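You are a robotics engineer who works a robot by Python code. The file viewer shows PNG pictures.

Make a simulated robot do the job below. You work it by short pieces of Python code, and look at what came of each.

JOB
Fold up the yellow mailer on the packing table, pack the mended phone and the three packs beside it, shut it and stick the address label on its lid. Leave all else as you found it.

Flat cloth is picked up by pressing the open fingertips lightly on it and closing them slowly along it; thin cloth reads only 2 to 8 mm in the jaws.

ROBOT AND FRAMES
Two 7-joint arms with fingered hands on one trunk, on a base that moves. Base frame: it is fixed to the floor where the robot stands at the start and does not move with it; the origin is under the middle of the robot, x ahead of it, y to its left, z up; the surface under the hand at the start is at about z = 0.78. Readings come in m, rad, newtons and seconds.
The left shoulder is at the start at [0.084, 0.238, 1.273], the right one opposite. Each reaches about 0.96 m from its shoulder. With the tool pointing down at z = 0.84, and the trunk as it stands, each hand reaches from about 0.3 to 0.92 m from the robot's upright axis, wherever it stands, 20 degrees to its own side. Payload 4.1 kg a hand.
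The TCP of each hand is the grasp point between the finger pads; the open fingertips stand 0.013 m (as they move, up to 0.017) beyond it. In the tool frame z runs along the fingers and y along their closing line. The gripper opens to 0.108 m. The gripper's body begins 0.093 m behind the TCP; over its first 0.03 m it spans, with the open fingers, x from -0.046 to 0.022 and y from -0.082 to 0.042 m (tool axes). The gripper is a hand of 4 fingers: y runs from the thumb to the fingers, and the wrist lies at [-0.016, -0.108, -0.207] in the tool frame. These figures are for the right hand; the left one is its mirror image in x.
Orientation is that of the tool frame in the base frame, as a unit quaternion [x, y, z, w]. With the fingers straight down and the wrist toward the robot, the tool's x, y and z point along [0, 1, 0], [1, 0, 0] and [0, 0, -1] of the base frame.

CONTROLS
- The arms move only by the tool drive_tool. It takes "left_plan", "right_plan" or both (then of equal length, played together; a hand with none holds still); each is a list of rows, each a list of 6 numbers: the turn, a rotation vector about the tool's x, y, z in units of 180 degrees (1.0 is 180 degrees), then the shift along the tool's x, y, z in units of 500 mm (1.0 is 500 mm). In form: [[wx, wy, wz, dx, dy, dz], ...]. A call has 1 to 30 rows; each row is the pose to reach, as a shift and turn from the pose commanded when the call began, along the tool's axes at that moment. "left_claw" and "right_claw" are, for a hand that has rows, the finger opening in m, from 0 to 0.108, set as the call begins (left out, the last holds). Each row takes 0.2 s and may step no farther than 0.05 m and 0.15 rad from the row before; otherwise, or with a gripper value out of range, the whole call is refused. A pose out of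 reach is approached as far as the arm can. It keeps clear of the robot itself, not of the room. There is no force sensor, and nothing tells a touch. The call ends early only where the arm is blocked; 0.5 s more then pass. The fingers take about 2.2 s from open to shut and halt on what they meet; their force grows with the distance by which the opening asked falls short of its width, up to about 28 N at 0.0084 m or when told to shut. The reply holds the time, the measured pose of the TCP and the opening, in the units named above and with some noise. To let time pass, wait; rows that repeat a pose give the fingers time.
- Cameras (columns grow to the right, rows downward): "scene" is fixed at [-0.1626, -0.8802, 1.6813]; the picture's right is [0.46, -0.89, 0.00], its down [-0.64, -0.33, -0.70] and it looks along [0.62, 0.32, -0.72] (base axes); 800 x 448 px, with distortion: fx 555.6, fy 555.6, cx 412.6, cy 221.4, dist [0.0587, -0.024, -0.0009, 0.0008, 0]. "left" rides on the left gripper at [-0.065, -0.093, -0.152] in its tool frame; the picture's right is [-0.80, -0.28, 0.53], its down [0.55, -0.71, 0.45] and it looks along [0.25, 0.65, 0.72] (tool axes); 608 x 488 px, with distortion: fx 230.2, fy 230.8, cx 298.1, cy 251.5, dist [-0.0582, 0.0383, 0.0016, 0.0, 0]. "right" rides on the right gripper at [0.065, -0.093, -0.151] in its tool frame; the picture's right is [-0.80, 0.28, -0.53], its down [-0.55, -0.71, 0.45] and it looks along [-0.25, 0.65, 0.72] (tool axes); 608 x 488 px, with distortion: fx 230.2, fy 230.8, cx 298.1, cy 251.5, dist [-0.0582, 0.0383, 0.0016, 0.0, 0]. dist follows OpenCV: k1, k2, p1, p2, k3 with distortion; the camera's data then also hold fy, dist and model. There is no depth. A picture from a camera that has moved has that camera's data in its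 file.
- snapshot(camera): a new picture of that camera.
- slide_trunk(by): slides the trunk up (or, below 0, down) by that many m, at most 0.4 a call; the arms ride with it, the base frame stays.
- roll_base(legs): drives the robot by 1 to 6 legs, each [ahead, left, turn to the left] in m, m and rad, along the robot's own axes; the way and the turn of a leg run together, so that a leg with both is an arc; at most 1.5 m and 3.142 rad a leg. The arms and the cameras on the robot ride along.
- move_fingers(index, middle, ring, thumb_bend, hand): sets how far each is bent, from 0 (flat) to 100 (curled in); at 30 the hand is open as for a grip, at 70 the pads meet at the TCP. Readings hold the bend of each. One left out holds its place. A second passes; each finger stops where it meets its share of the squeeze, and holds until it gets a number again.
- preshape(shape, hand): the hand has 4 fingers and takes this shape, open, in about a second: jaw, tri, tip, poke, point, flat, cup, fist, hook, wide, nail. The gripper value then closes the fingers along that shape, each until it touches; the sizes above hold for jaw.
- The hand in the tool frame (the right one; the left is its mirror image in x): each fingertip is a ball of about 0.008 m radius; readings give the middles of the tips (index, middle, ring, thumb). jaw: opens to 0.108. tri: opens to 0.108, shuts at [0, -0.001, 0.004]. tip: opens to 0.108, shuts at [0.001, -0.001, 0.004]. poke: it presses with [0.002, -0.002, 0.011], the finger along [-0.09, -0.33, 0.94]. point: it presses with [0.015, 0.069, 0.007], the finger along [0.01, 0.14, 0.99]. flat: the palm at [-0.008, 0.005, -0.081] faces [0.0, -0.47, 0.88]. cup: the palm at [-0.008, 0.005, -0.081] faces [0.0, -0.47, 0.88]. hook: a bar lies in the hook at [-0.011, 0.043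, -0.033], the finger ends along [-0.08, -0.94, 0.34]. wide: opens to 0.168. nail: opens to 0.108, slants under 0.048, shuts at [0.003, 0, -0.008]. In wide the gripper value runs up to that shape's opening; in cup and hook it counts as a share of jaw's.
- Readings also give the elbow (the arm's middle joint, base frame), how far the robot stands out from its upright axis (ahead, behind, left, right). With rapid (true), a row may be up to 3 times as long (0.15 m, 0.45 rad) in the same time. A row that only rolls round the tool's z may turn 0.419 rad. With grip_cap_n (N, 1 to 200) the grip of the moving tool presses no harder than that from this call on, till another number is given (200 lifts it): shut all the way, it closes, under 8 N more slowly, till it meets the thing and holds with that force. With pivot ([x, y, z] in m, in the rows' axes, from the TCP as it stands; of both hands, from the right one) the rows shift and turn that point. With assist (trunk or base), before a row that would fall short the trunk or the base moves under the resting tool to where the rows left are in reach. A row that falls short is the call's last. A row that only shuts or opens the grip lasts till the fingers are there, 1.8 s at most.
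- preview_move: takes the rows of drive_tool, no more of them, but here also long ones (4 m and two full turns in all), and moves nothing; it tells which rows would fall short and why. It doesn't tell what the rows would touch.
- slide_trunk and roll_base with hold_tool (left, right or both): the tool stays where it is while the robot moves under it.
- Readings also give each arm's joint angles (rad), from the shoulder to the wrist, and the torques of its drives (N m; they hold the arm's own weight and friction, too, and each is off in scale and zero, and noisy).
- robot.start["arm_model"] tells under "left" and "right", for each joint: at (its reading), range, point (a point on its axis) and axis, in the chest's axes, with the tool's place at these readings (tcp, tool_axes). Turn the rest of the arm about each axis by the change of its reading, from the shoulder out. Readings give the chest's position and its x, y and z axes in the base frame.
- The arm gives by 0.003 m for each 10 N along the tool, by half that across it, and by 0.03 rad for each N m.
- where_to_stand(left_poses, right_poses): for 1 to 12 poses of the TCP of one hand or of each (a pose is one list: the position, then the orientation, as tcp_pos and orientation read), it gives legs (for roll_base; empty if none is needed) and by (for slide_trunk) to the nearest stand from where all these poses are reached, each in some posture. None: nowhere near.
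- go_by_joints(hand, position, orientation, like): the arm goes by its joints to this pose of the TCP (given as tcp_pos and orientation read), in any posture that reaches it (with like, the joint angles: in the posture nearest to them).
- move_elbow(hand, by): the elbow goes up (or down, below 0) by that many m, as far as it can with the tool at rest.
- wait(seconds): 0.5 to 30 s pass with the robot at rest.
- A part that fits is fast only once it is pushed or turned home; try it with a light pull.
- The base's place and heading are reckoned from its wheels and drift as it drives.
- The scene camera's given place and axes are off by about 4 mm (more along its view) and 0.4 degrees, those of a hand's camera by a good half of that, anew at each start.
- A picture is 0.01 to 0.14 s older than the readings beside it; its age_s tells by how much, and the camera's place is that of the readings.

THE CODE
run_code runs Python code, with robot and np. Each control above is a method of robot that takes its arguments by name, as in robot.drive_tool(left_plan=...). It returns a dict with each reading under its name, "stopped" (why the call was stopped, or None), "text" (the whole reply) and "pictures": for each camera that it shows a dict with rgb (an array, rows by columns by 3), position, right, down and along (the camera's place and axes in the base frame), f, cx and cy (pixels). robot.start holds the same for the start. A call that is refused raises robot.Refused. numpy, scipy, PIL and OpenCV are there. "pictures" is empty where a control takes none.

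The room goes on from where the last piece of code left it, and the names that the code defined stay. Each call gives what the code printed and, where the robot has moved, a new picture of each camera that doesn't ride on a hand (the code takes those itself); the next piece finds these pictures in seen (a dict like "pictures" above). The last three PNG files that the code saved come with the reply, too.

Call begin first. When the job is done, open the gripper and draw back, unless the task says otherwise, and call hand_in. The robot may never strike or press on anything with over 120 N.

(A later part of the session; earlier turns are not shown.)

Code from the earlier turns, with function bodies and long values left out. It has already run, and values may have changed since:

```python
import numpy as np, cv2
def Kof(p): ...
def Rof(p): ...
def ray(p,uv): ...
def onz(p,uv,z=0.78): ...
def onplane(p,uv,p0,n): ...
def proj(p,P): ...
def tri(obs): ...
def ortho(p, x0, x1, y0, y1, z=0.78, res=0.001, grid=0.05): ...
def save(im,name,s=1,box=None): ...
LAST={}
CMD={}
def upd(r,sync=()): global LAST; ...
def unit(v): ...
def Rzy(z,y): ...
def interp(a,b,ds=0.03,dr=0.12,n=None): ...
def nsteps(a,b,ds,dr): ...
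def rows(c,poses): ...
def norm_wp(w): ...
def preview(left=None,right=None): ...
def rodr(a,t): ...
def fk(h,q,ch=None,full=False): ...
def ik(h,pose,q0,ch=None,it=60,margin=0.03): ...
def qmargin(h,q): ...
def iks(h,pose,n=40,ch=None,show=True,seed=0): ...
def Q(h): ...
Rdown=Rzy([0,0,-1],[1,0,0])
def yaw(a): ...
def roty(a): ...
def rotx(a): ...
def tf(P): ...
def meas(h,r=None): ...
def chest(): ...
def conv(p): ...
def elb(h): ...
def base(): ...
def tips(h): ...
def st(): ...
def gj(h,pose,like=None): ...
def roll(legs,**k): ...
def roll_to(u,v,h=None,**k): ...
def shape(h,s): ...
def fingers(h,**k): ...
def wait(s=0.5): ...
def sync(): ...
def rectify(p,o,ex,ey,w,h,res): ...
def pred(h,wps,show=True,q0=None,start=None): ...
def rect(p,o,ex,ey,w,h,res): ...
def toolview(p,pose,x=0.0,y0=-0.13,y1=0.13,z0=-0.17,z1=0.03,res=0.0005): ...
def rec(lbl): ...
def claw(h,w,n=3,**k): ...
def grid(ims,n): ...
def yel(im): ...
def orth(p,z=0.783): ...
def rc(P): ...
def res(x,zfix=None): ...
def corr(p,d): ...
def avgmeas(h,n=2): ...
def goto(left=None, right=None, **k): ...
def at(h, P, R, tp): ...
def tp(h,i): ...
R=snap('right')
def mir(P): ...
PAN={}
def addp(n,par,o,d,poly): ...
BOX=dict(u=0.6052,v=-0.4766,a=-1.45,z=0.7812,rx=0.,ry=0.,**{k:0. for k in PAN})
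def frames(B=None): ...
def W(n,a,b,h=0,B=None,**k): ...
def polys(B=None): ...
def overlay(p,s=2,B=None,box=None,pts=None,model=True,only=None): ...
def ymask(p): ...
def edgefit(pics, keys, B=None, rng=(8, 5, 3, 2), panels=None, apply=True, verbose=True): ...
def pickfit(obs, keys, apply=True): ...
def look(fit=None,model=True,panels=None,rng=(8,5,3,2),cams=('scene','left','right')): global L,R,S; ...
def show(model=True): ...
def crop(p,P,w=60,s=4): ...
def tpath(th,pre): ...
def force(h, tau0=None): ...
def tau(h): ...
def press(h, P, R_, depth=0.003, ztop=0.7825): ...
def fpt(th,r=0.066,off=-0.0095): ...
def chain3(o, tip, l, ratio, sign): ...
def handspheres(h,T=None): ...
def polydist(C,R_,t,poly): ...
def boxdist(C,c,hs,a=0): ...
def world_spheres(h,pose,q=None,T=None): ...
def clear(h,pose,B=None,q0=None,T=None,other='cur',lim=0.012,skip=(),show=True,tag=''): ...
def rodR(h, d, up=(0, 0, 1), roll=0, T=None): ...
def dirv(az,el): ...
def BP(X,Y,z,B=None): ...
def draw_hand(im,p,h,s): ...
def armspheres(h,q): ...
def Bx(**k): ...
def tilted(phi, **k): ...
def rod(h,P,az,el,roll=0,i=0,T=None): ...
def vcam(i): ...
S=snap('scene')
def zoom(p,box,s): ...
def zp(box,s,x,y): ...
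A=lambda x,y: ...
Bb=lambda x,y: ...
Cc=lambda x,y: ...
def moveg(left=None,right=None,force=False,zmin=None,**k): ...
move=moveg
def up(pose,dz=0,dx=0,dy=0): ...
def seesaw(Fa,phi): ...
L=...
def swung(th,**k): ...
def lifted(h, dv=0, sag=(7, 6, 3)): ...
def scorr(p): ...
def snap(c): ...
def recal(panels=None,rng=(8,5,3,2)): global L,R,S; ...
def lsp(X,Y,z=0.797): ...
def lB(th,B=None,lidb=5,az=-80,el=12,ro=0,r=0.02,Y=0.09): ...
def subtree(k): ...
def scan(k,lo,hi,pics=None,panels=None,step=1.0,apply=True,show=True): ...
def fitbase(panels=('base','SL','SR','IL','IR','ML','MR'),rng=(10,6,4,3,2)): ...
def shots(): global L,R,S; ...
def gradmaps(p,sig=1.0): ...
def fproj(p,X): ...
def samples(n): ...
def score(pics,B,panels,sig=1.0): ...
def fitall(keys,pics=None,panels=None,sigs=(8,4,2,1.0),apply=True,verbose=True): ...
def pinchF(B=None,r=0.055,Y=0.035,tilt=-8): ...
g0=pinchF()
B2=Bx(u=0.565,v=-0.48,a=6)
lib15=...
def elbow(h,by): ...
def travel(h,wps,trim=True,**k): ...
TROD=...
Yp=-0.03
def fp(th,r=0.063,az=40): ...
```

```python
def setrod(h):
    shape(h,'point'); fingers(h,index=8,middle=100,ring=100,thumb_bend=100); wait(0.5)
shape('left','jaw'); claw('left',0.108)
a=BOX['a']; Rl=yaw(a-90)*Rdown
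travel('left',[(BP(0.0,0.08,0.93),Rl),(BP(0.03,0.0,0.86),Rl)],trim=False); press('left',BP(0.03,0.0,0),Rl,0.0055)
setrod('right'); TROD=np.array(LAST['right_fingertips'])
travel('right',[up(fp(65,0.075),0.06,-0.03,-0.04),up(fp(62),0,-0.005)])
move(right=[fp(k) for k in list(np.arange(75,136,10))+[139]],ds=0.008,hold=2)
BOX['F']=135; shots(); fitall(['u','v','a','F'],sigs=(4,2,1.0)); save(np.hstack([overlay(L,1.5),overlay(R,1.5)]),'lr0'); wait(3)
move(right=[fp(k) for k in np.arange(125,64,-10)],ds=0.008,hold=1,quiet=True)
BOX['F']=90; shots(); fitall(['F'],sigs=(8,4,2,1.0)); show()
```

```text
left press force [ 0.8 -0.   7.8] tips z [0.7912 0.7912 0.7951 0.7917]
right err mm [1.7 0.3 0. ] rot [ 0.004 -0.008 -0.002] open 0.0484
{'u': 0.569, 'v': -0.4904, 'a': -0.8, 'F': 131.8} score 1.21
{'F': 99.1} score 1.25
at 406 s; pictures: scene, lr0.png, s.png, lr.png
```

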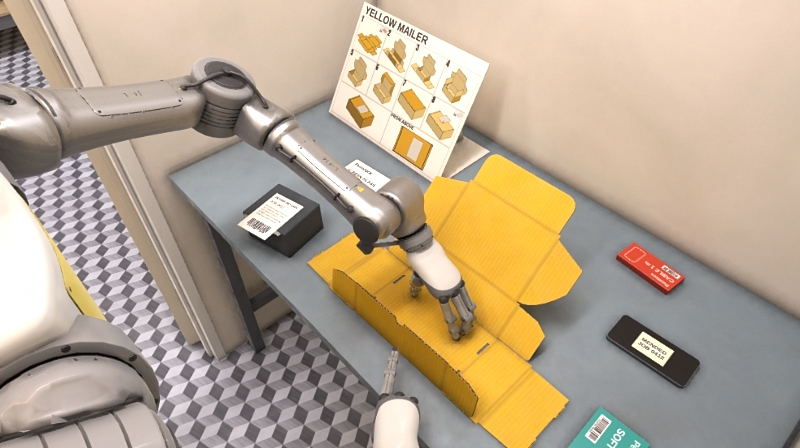

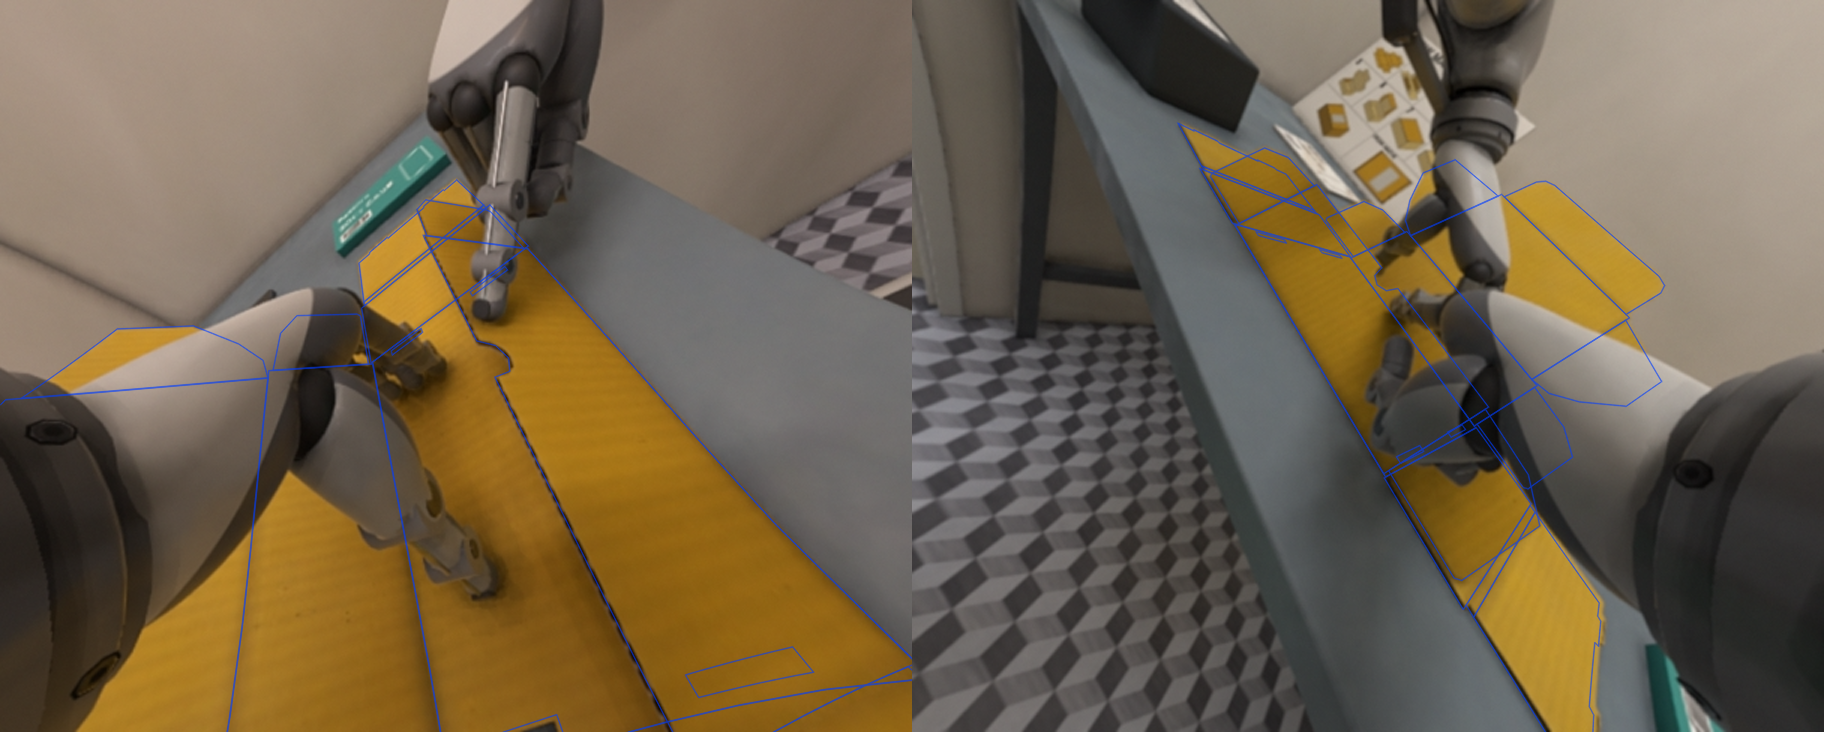

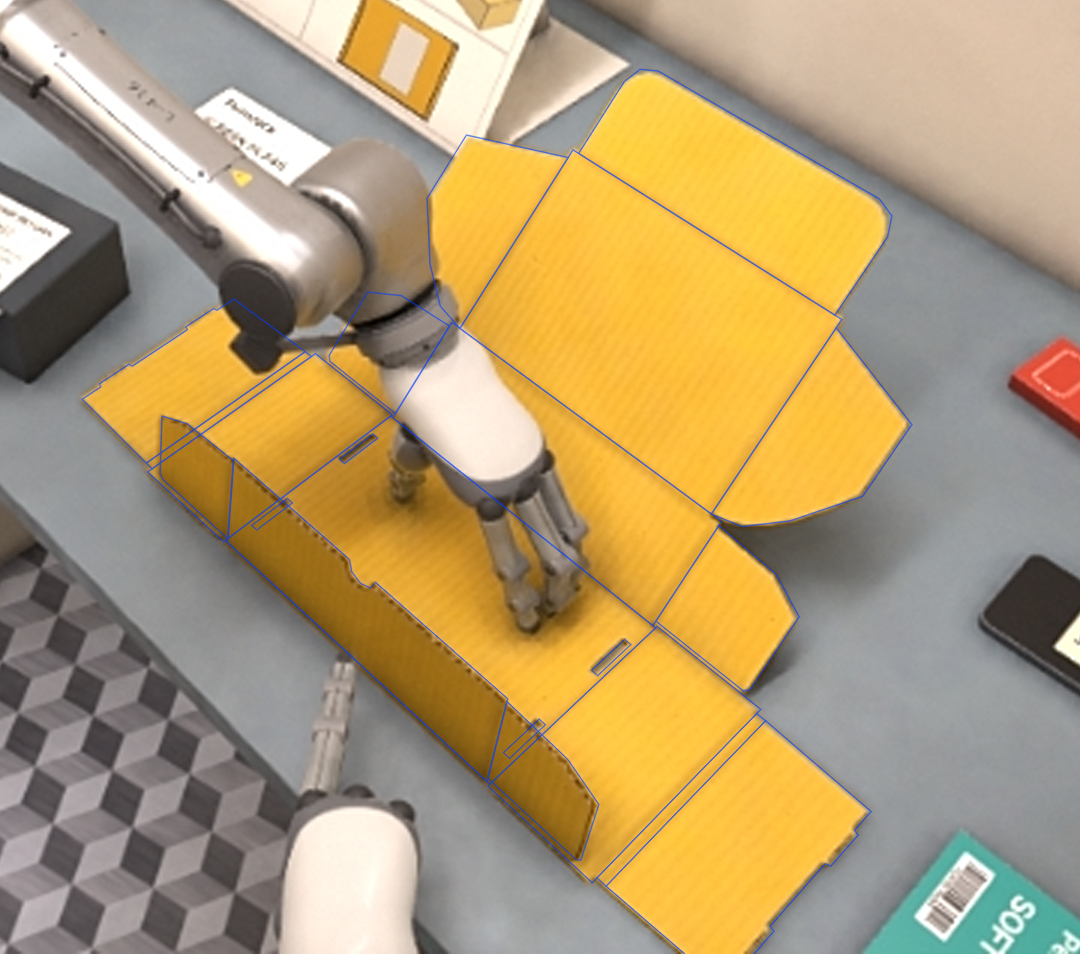

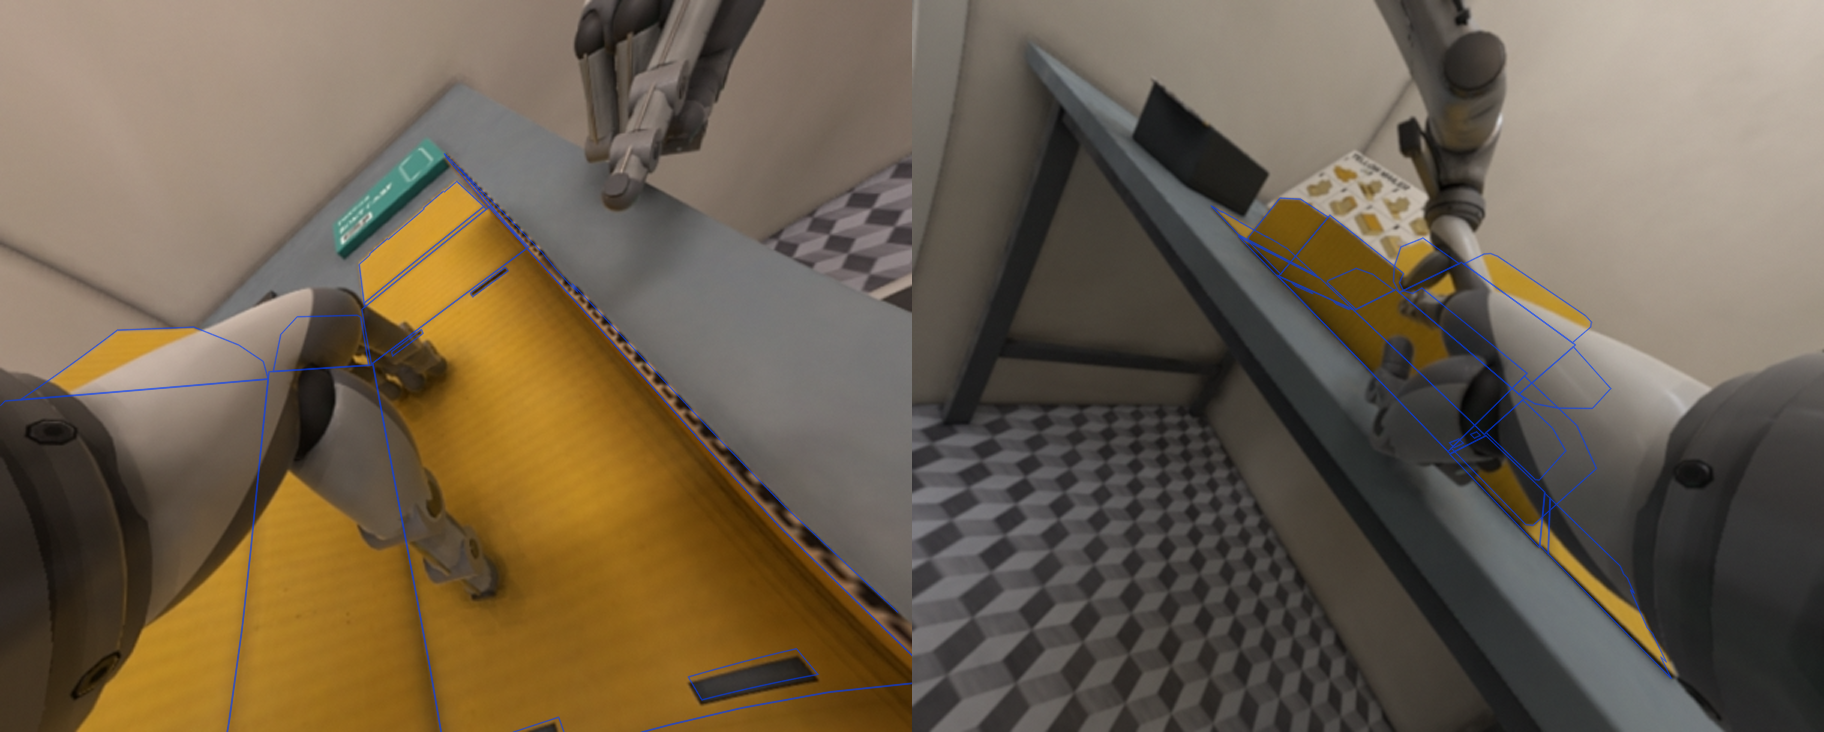

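```python
move(left=[up(CMD['left'],0.10),(BP(0.0,0.10,0.93),yaw(-80)*Rdown)],quiet=True)
travel('left',([0.62,-0.24,0.95],yaw(-65)*Rdown),trim=False)
shape('left','flat')
move(right=up(CMD['right'],0.02,-0.03),quiet=True)
shape('right','jaw'); claw('right',0.108)
B0=dict(BOX); B0['F']=97; a=BOX['a']
def brace(tilt=25,yw=0,gap=0.001,Y=0.045,B=None):
    B=B or B0; Rb=yaw(B['a']+yw)*Rzy(dirv(0,tilt),[0,1,0]); return at('right',W('F',0.06,-(Y+0.061),-0.009-gap,B=B),Rb,tp('right',0))
for tilt in (20,30,40):
    rp=brace(tilt); clear('right',rp,Bx(F=97,B=132,lid=6),lim=0.04,other=None,tag=str(tilt)); print((rp[0]+rp[1].apply(np.array(LAST['right_fingertips']))))
def lB2(th,Y=0.08,r=0.045):
    az=np.interp(th,[35,60,90,130],[-76,-84,-93,-95])+a; el=np.interp(th,[35,60,90,130],[12,10,10,14]); ro=np.interp(th,[35,60,90,130],[-15,-10,0,10])
    return lB(th,az=az,el=el,ro=ro,r=r,lidb=np.interp(th,[35,90],[0,5]),Y=Y)
for th in (33,45,60,90,110,135):
    lp,B=lB2(th); clear('left',lp,B,lim=0.025,other=None,tag=str(th))
```

```text
20 right ik 0.000 marg 0.39 elb [ 0.01 -0.71  0.89] | F-middleD -4, FL-middleD 3, DL-ringD 23, lid-ringD 23, T-ringP 36
[[ 0.4934 -0.3834  0.842 ]
 [ 0.5002 -0.3849  0.8581]
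 [ 0.5029 -0.3835  0.8766]
 [ 0.495  -0.507   0.8555]]
30 right ik 0.000 marg 0.33 elb [ 0.04 -0.73  0.89] | F-middleD -7, FL-middleD 2, DL-ringD 21, lid-ringD 21, T-ringP 26
[[ 0.4934 -0.3834  0.842 ]
 [ 0.5029 -0.3849  0.8567]
 [ 0.5088 -0.3836  0.8744]
 [ 0.4973 -0.507   0.8548]]
40 right ik 0.000 marg 0.29 elb [ 0.09 -0.74  0.89] | F-middleD -9, FL-middleD 2, T-wrist 9, lid-ringP 15, DL-ringP 17
[[ 0.4934 -0.3834  0.842 ]
 [ 0.5053 -0.3849  0.8548]
 [ 0.5142 -0.3837  0.8713]
 [ 0.4995 -0.5071  0.8536]]
33 left ik 0.000 marg 0.45 elb [ 0.42 -0.12  1.06] | lid-indexM -10, DL-indexP -9, BL-thumbM 6, B-thumbD 14, glass-j6 22, table-thumbM 24
45 left ik 0.000 marg 0.61 elb [ 0.41 -0.09  1.06] | DL-indexP -11, lid-indexM -9, BL-thumbM 6, B-thumbD 14
60 left ik 0.000 marg 0.56 elb [ 0.41 -0.07  1.06] | DL-indexP -6, lid-indexM -5, BL-thumbM 9, B-thumbD 15
90 left ik 0.000 marg 0.53 elb [ 0.4  -0.03  1.06] | lid-indexD 2, DL-thumbD 3, BL-thumbM 12, B-thumbD 18
110 left ik 0.000 marg 0.56 elb [0.37 0.01 1.06] | DL-thumbD -0, lid-indexD 2, BL-thumbM 12, B-thumbD 19, disp-cam 20
135 left ik 0.000 marg 0.61 elb [0.35 0.03 1.05] | DL-thumbD -4, disp-cam -3, lid-indexD 2, label-cam 3, BL-thumbM 14, B-thumbD 21
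at 415 s; pictures: scene
```

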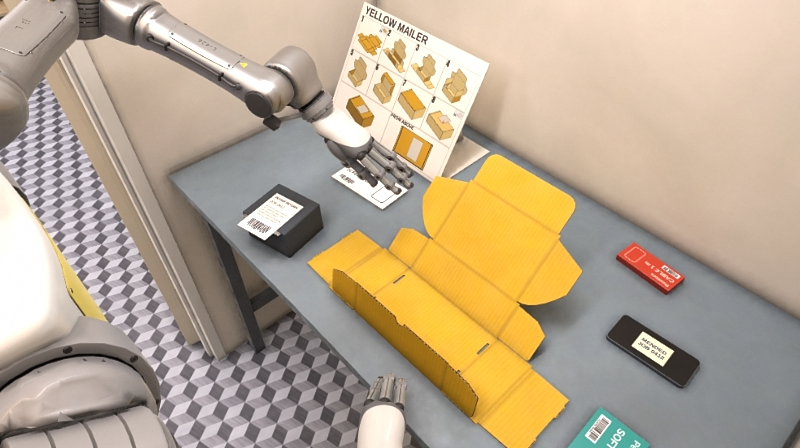

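```python
def brace(tilt=20,yw=0,gap=0.001,Y=0.045,B=None):
    B=B or B0; Rb=yaw(B['a']+yw)*Rzy(dirv(0,tilt),[0,1,0]); return at('right',W('F',0.058,-(Y+0.061),-0.009-gap,B=B),Rb,tp('right',1))
def lB2(th,Y=0.08,r=0.05):
    az=np.interp(th,[35,60,90,130],[-76,-84,-93,-97])+a; el=np.interp(th,[35,60,90,130],[12,10,12,22]); ro=np.interp(th,[35,60,90,130],[-15,-10,0,0])
    return lB(th,az=az,el=el,ro=ro,r=r,lidb=np.interp(th,[35,90],[0,5]),Y=Y)
shots(); fitall(['u','v','a','F','B'],sigs=(4,2,1.0)); B0=dict(BOX)
lp,B=lB2(137); clear('left',lp,B,lim=0.025,other=None)
travel('right',[up(brace(),0.01,-0.04),brace()]); print(tips('right'))
travel('left',[up(lB2(33,Y=0.215)[0],0.06),lB2(33,Y=0.215)[0]])
move(left=[lB2(33,Y=0.085)[0]]+[lB2(th)[0] for th in (40,48,56,64,72,80,88,96)],ds=0.008,hold=2)
BOX.update(B=90,lid=4); shots(); fitall(['u','v','a','B','F','ry','z','lid']); show()
```

```text
{'u': 0.5678, 'v': -0.4894, 'a': -1.0, 'F': 100.6, 'B': 43.5} score 1.61
 left ik 0.000 marg 0.64 elb [0.37 0.05 1.1 ] | DL-thumbD -1, lid-indexD 2
[[ 0.4891 -0.3816  0.8246]
 [ 0.4958 -0.3819  0.8415]
 [ 0.4987 -0.3817  0.8592]
 [ 0.4902 -0.5052  0.8384]]
left pred q [ 1.01  0.37 -0.02  0.09  1.6  -1.4  -1.69] ikerr 0.0116 marg 0.06 elbV -0.04 elbZmin 1.09
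Traceback (most recent call last):
  File "code70", line 10, in <module>
    travel('left',[up(lB2(33,Y=0.215)[0],0.06),lB2(33,Y=0.215)[0]])
    ~~~~~~^^^^^^^^^^^^^^^^^^^^^^^^^^^^^^^^^^^^^^^^^^^^^^^^^^^^^^^^^
RuntimeError: guard: left
at 426 s; pictures: scene
```

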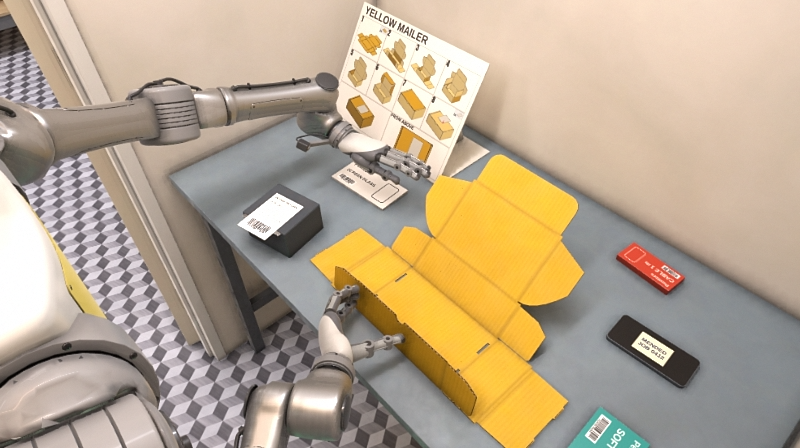

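```python
def lB2(th,Y=0.08,r=0.045):
    az=np.interp(th,[35,60,90,130],[-69,-82,-93,-97])+a; el=np.interp(th,[35,60,90,130],[12,10,12,22]); ro=np.interp(th,[35,60,90,130],[-15,-10,0,0])
    return lB(th,az=az,el=el,ro=ro,r=np.interp(th,[35,90],[0.04,0.05]),lidb=np.interp(th,[35,90],[0,5]),Y=Y)
goto(left=lB2(33,Y=0.215)[0])
move(left=[lB2(33,Y=0.09)[0]]+[lB2(th,Y=np.interp(th,[40,64],[0.09,0.08]))[0] for th in (40,48,56,64,72,80,88,96)],ds=0.008,hold=2)
BOX.update(B=90,lid=4); shots(); fitall(['u','v','a','B','F','ry','z','lid']); show()
```

```text
left err mm [ 0.3  0.4 -1.8] rot [ 0.     0.005 -0.001] open 0.1036
near disp cam 0.0012
left pred q [ 0.84  0.66 -0.91  1.24  2.21 -0.99 -1.44] ikerr 0.0000 marg 0.56 elbV 0.00 elbZmin 1.04
Traceback (most recent call last):
  File "code71", line 6, in <module>
    move(left=[lB2(33,Y=0.09)[0]]+[lB2(th,Y=np.interp(th,[40,64],[0.09,0.08]))[0] for th in (40,48,56,64,72,80,88,96)],ds=0.008,hold=2)
    ~~~~^^^^^^^^^^^^^^^^^^^^^^^^^^^^^^^^^^^^^^^^^^^^^^^^^^^^^^^^^^^^^^^^^^^^^^^^^^^^^^^^^^^^^^^^^^^^^^^^^^^^^^^^^^^^^^^^^^^^^^^^^^^^^^^
RuntimeError: guard: left
at 429 s; pictures: scene
```

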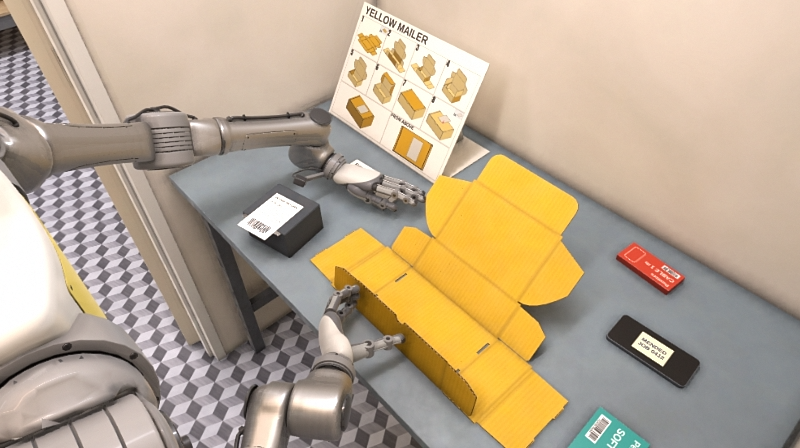

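```python
def lB2(th,Y=0.08,r=0.045):
    az=np.interp(th,[35,60,90,130],[-78,-85,-93,-97])+a; el=np.interp(th,[35,60,90,130],[14,12,13,22]); ro=np.interp(th,[35,60,90,130],[-20,-15,-4,0])
    return lB(th,az=az,el=el,ro=ro,r=np.interp(th,[35,90],[0.04,0.05]),lidb=np.interp(th,[35,90],[0,5]),Y=Y)
w=[lB(33,az=-74+a,el=16,ro=-25,r=0.04,lidb=0,Y=0.18)[0],lB(33,az=-77+a,el=15,ro=-22,r=0.04,lidb=0,Y=0.13)[0],lB2(33,Y=0.09)[0]]+[lB2(th,Y=np.interp(th,[40,64],[0.09,0.08]))[0] for th in (40,48,56,64,72,80,88,96)]
for p_ in w[:6]: clear('left',p_,lim=0.03,other=None,skip=list(PAN))
move(left=w,ds=0.008,hold=2)
BOX.update(B=90,lid=4); shots(); fitall(['u','v','a','B','F','ry','z','lid']); show()
```

```text
left ik 0.000 marg 0.58 elb [ 0.4  -0.03  1.07] | table-thumbM 26
 left ik 0.000 marg 0.59 elb [ 0.41 -0.07  1.07] | table-thumbM 24, disp-cam 28
 left ik 0.000 marg 0.53 elb [ 0.42 -0.1   1.07] | table-thumbM 22
 left ik 0.000 marg 0.62 elb [ 0.42 -0.08  1.07] | 
 left ik 0.000 marg 0.61 elb [ 0.42 -0.07  1.07] | 
 left ik 0.000 marg 0.61 elb [ 0.41 -0.06  1.07] | 
left err mm [ 1.  -0.5 -1.7] rot [0.001 0.008 0.007] open 0.1036
{'u': 0.5557, 'v': -0.4932, 'a': -1.9, 'B': 88.7, 'F': 115.6, 'ry': -1.9, 'z': 0.7933, 'lid': 0.9} score 1.01
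at 437 s; pictures: scene, s.png, lr.png
```

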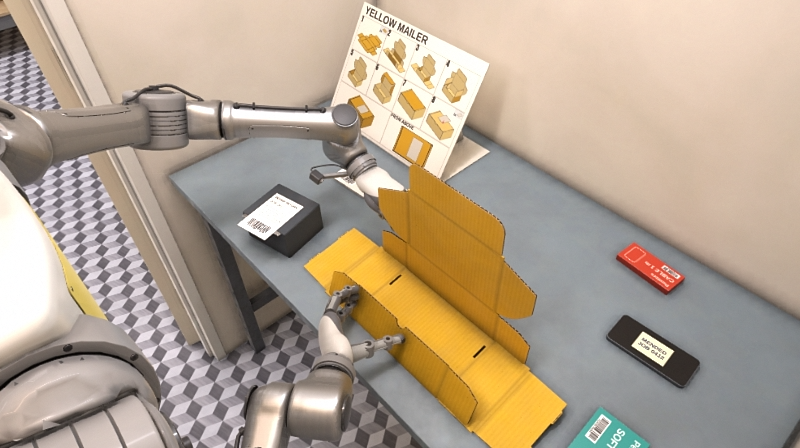

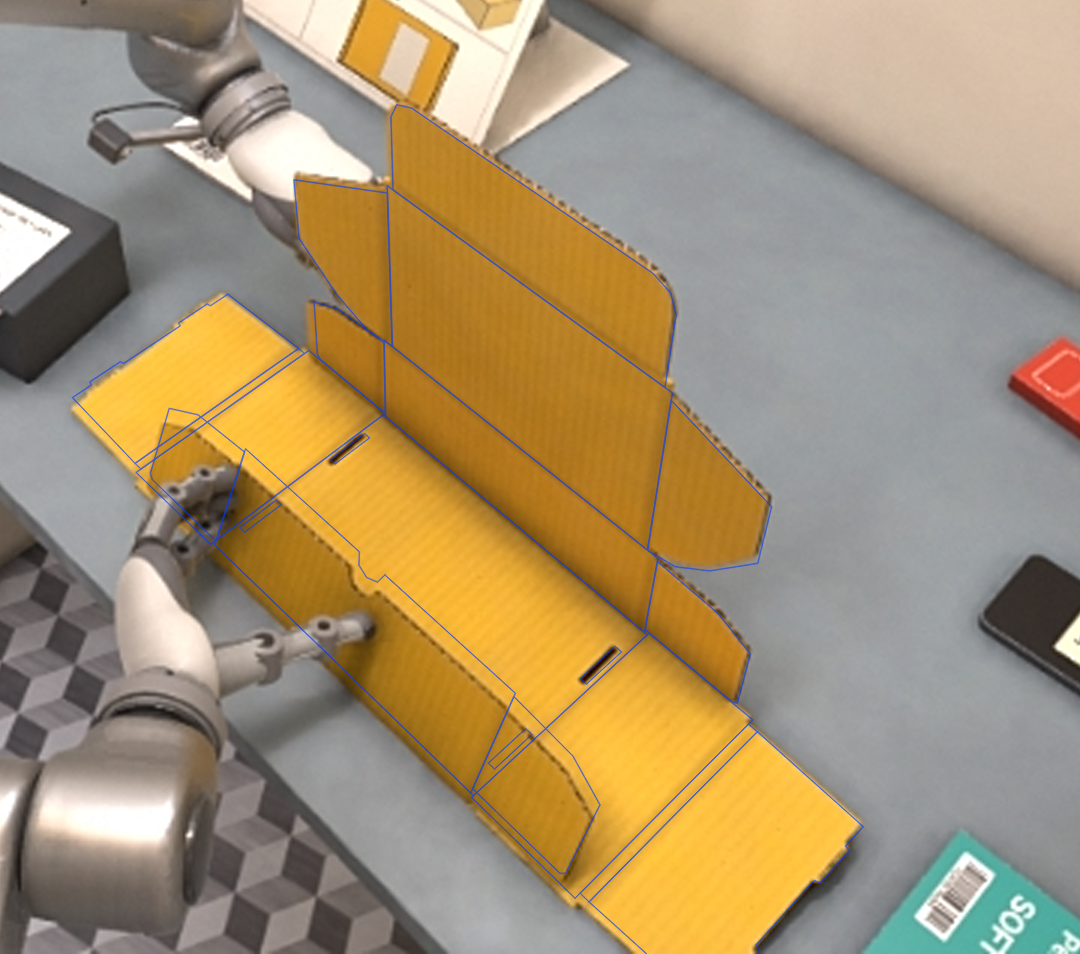

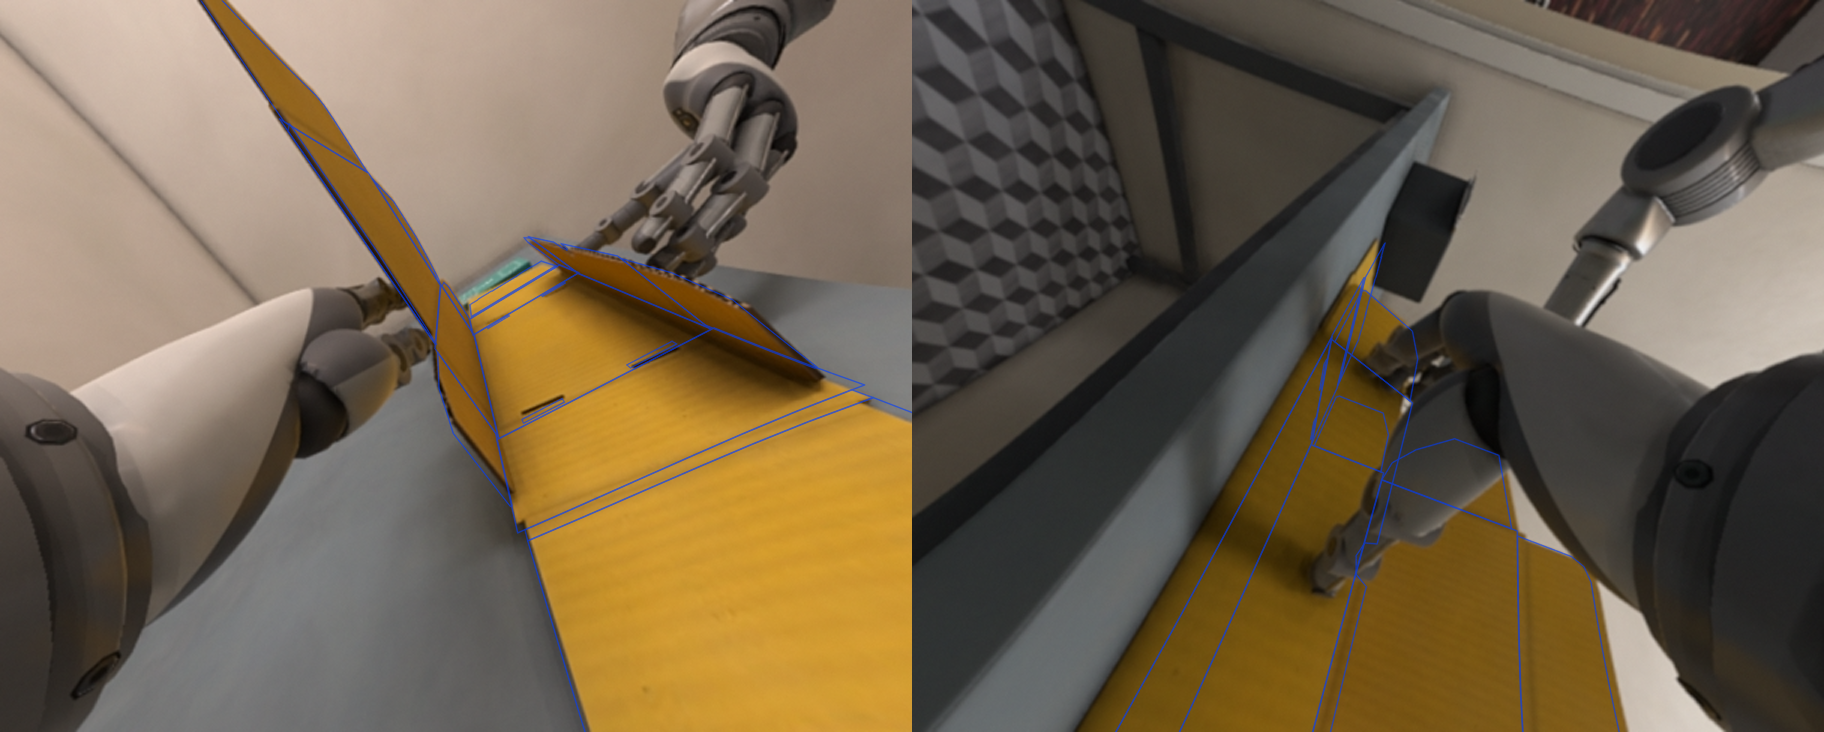

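```python
B0.update(u=0.555,v=-0.492)
move(left=[lB2(th)[0] for th in (96,102,108,114,120,126,131)],ds=0.008,hold=2)
BOX.update(u=0.555,B=127,lid=4,ry=0,z=0.7812,F=110); shots(); fitall(['u','v','a','B','F','lid','DL']); show()
```

```text
left err mm [ 2.5  2.1 -0.8] rot [0.    0.008 0.005] open 0.0001
{'u': 0.5609, 'v': -0.4907, 'a': 0.6, 'B': 115.6, 'F': 102.6, 'lid': 4.0, 'DL': 20.1} score 0.71
at 440 s; pictures: scene, s.png, lr.png
```

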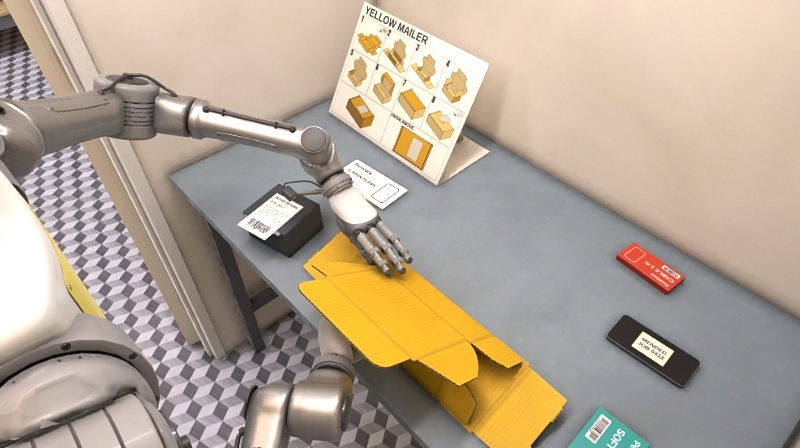

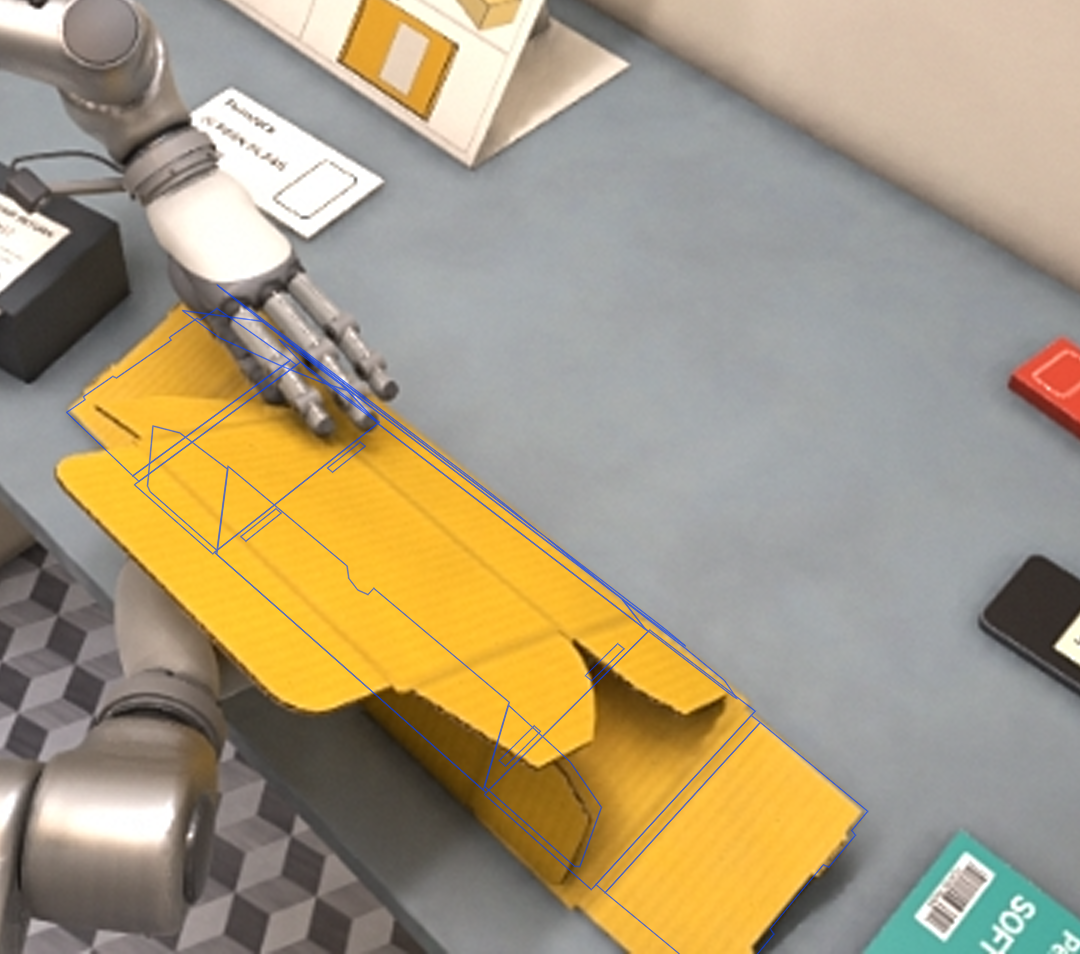

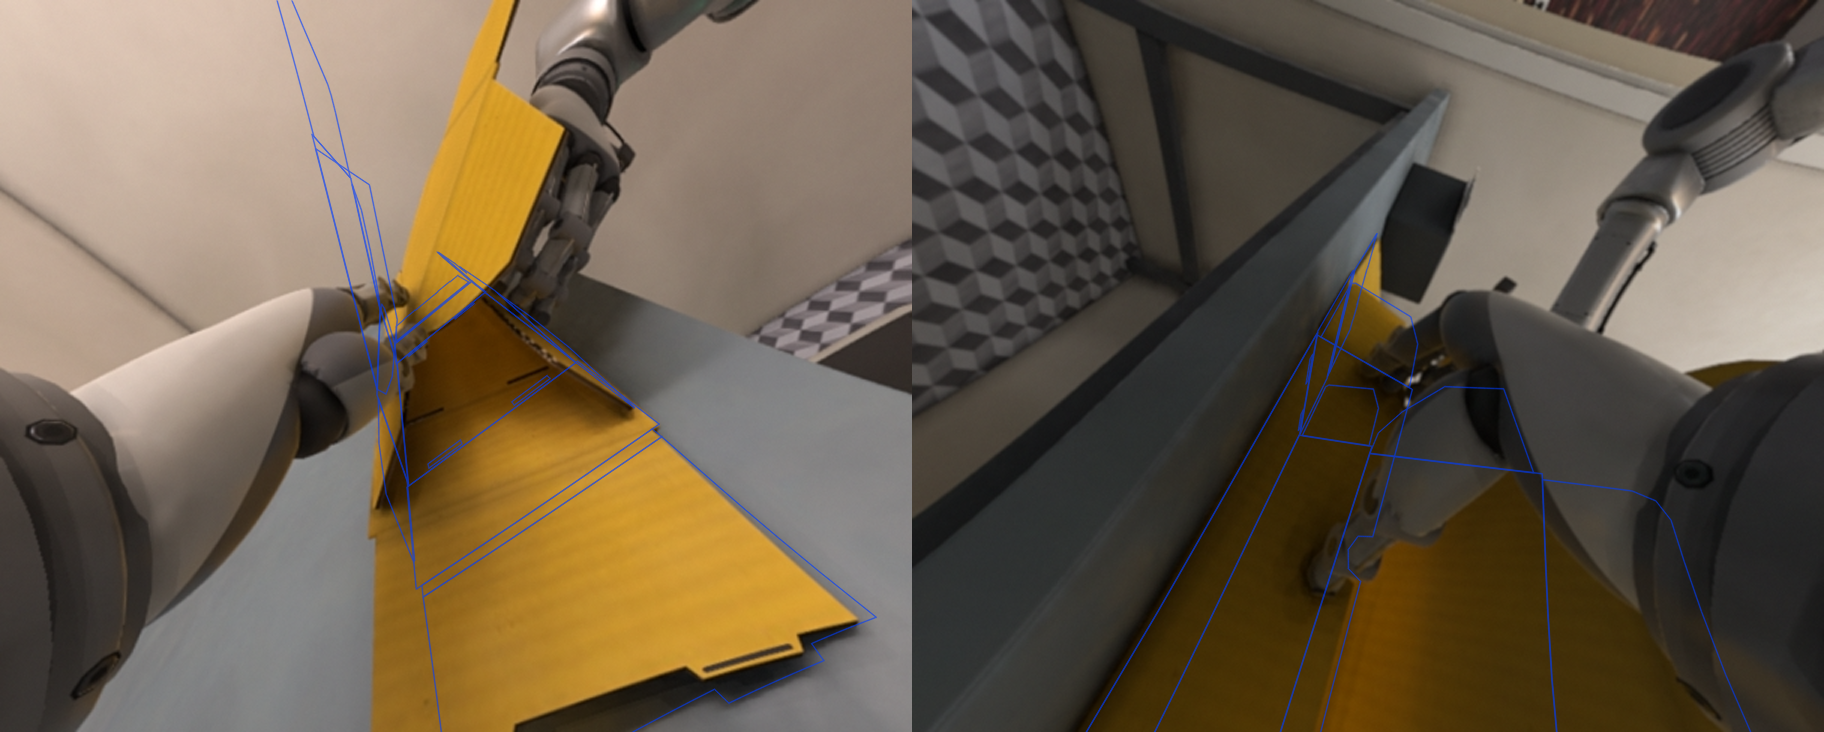

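```python
def sp(x,y): return np.array([280+x/3-0.5,130+y/3-0.5])
def lp_(x,y): return np.array([x/1.5-0.5,y/1.5-0.5])
def rp_(x,y): return np.array([(x-912)/1.5-0.5,y/1.5-0.5])
pickfit([(S,'IR',(0.0755,0.069),sp(866,812)),(S,'SR',(0.079,-0.076),sp(575,907)),(S,'FR',(0.070,-0.0065),sp(565,882)),(S,'lid',(0.143,-0.108),sp(413,690)),(S,'lid',(0,-0.108),sp(572,638)),
 (S,'BR',(0.070,0.060),sp(727,697)),(S,'BR',(0.045,0.0725),sp(688,714)),(S,'IL',(0.0755,0.069),sp(72,411)),(S,'IL',(0.0755,-0.069),sp(183,305)),(L,'IL',(0.0755,0.069),lp_(860,622)),(L,'SL',(0.079,0.076),lp_(657,427)),(L,'SL',(0.079,-0.076),lp_(369,540)),(S,'FR',(0.07,-0.06),sp(590,815))],['u','v','a','z','ry','B','lid','F'])
fitall(['u','v','a','z','ry','B','F','lid','DL'],sigs=(2,1.0)); show()
```

```text
{'u': 0.5532, 'v': -0.494, 'a': -0.8, 'z': 0.7977, 'ry': -16.5, 'B': 125.2, 'lid': 7.7, 'F': 122.2} res [  1.5  -1.4   2.1   0.3   1.9   0.7   1.2   0.6  -0.1  -4.9 -10.6   3.5 -12.8 -10.7  -0.2   1.3  10.4  -8.3  -1.4  -2.8   1.8   1.6   4.5   1.9   1.9   2.5]
{'u': 0.5498, 'v': -0.4929, 'a': -1.7, 'z': 0.8024, 'ry': -17.0, 'B': 125.1, 'F': 120.3, 'lid': 7.2, 'DL': 22.8} score 1.01
at 440 s; pictures: s.png, lr.png
```

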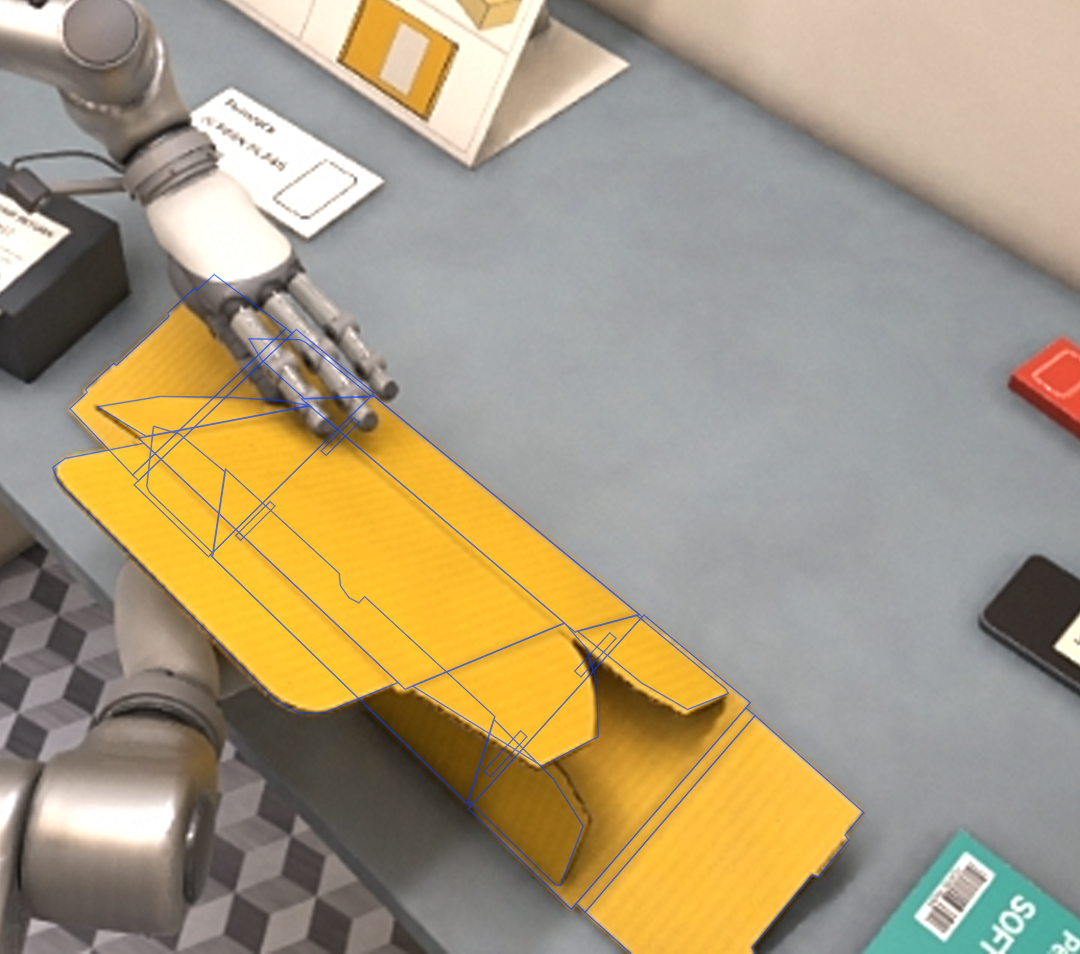

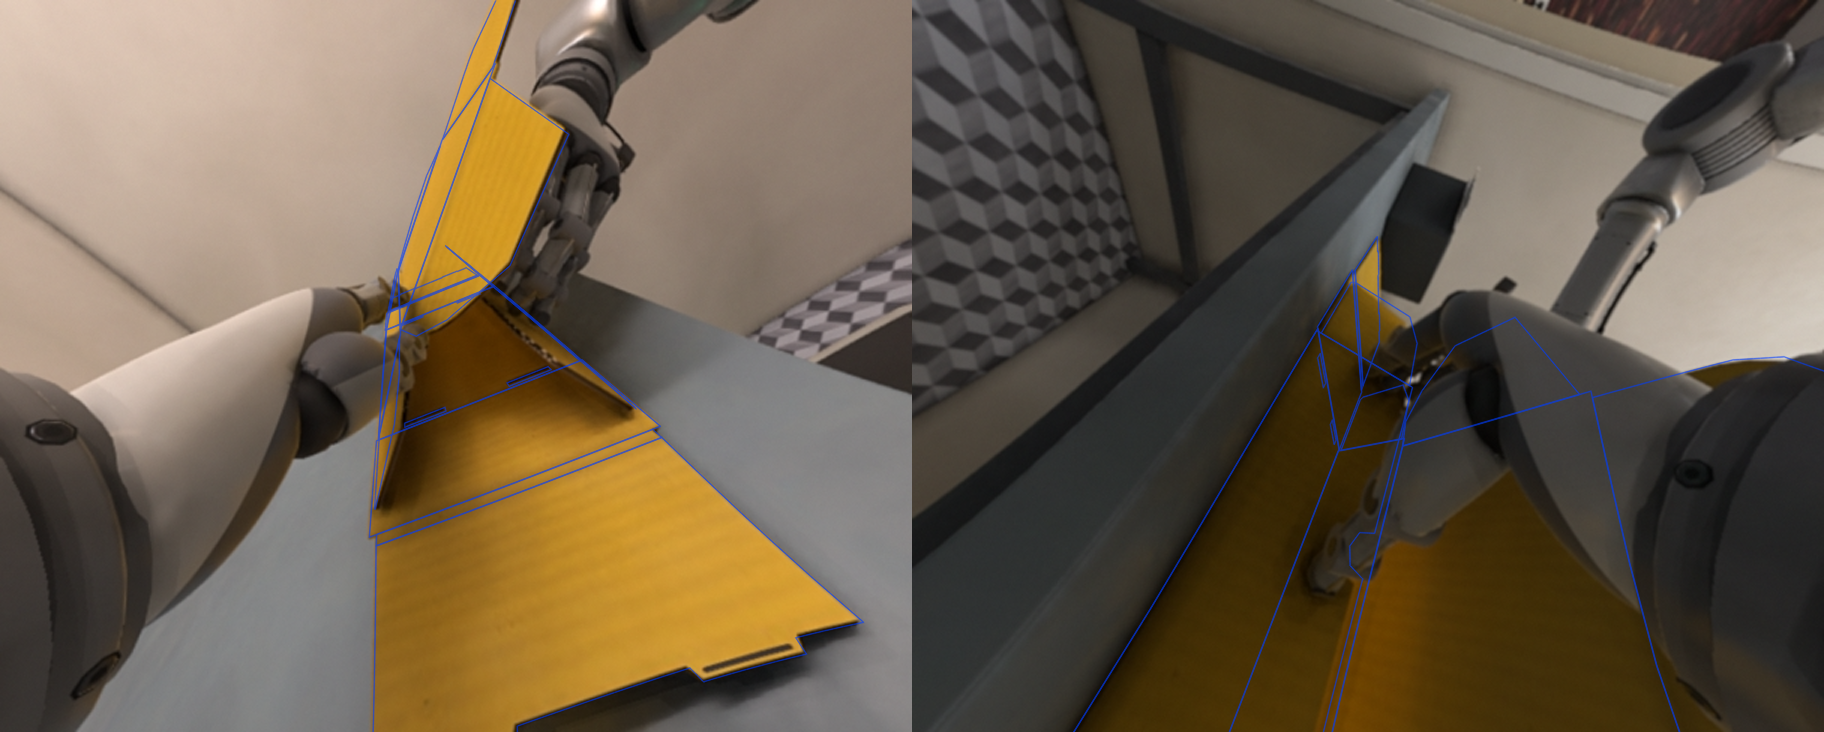

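```python
move(left=[lB2(th)[0] for th in (126,118,110,102,94,86,78,70)],ds=0.008,hold=1)
move(left=[lB2(68,Y=0.22)[0],up(lB2(68,Y=0.22)[0],0.08)],quiet=True)
move(right=up(CMD['right'],0.02,-0.04),quiet=True)
travel('left',([0.58,-0.22,0.97],yaw(-60)*Rdown),trim=False)
travel('right',([0.47,-0.68,0.93],yaw(50)*Rdown),trim=False)
BOX.update(u=0.555,ry=0,z=0.7812,B=90,F=100,lid=1,DL=16); shots(); fitall(['u','v','a','B','F','lid','DL']); show(); st()
```

```text
left err mm [ 3.3  2.5 -3.3] rot [0.003 0.001 0.001] open 0.0001
{'u': 0.5606, 'v': -0.4987, 'a': -2.5, 'B': 86.1, 'F': 86.1, 'lid': -0.2, 'DL': 11.2} score 1.51
left [ 0.5788 -0.2222  0.9685] z [-0.    0.01 -1.  ] y [ 0.5  -0.87 -0.01] open 0.0001 q [ 0.49  0.74 -0.37  2.15  1.11 -1.46 -0.1 ] elb [0.29 0.06 1.03]
right [ 0.4687 -0.6819  0.9306] z [-0.  0. -1.] y [0.65 0.76 0.  ] open 0.1038 q [ 0.1   0.45  0.04  2.4   0.94 -1.78 -0.28] elb [ 0.14 -0.81  0.92]
base [ 0.011 -0.41  -0.637] chestz 1.262 t 456.7
at 457 s; pictures: scene, s.png, lr.png
```

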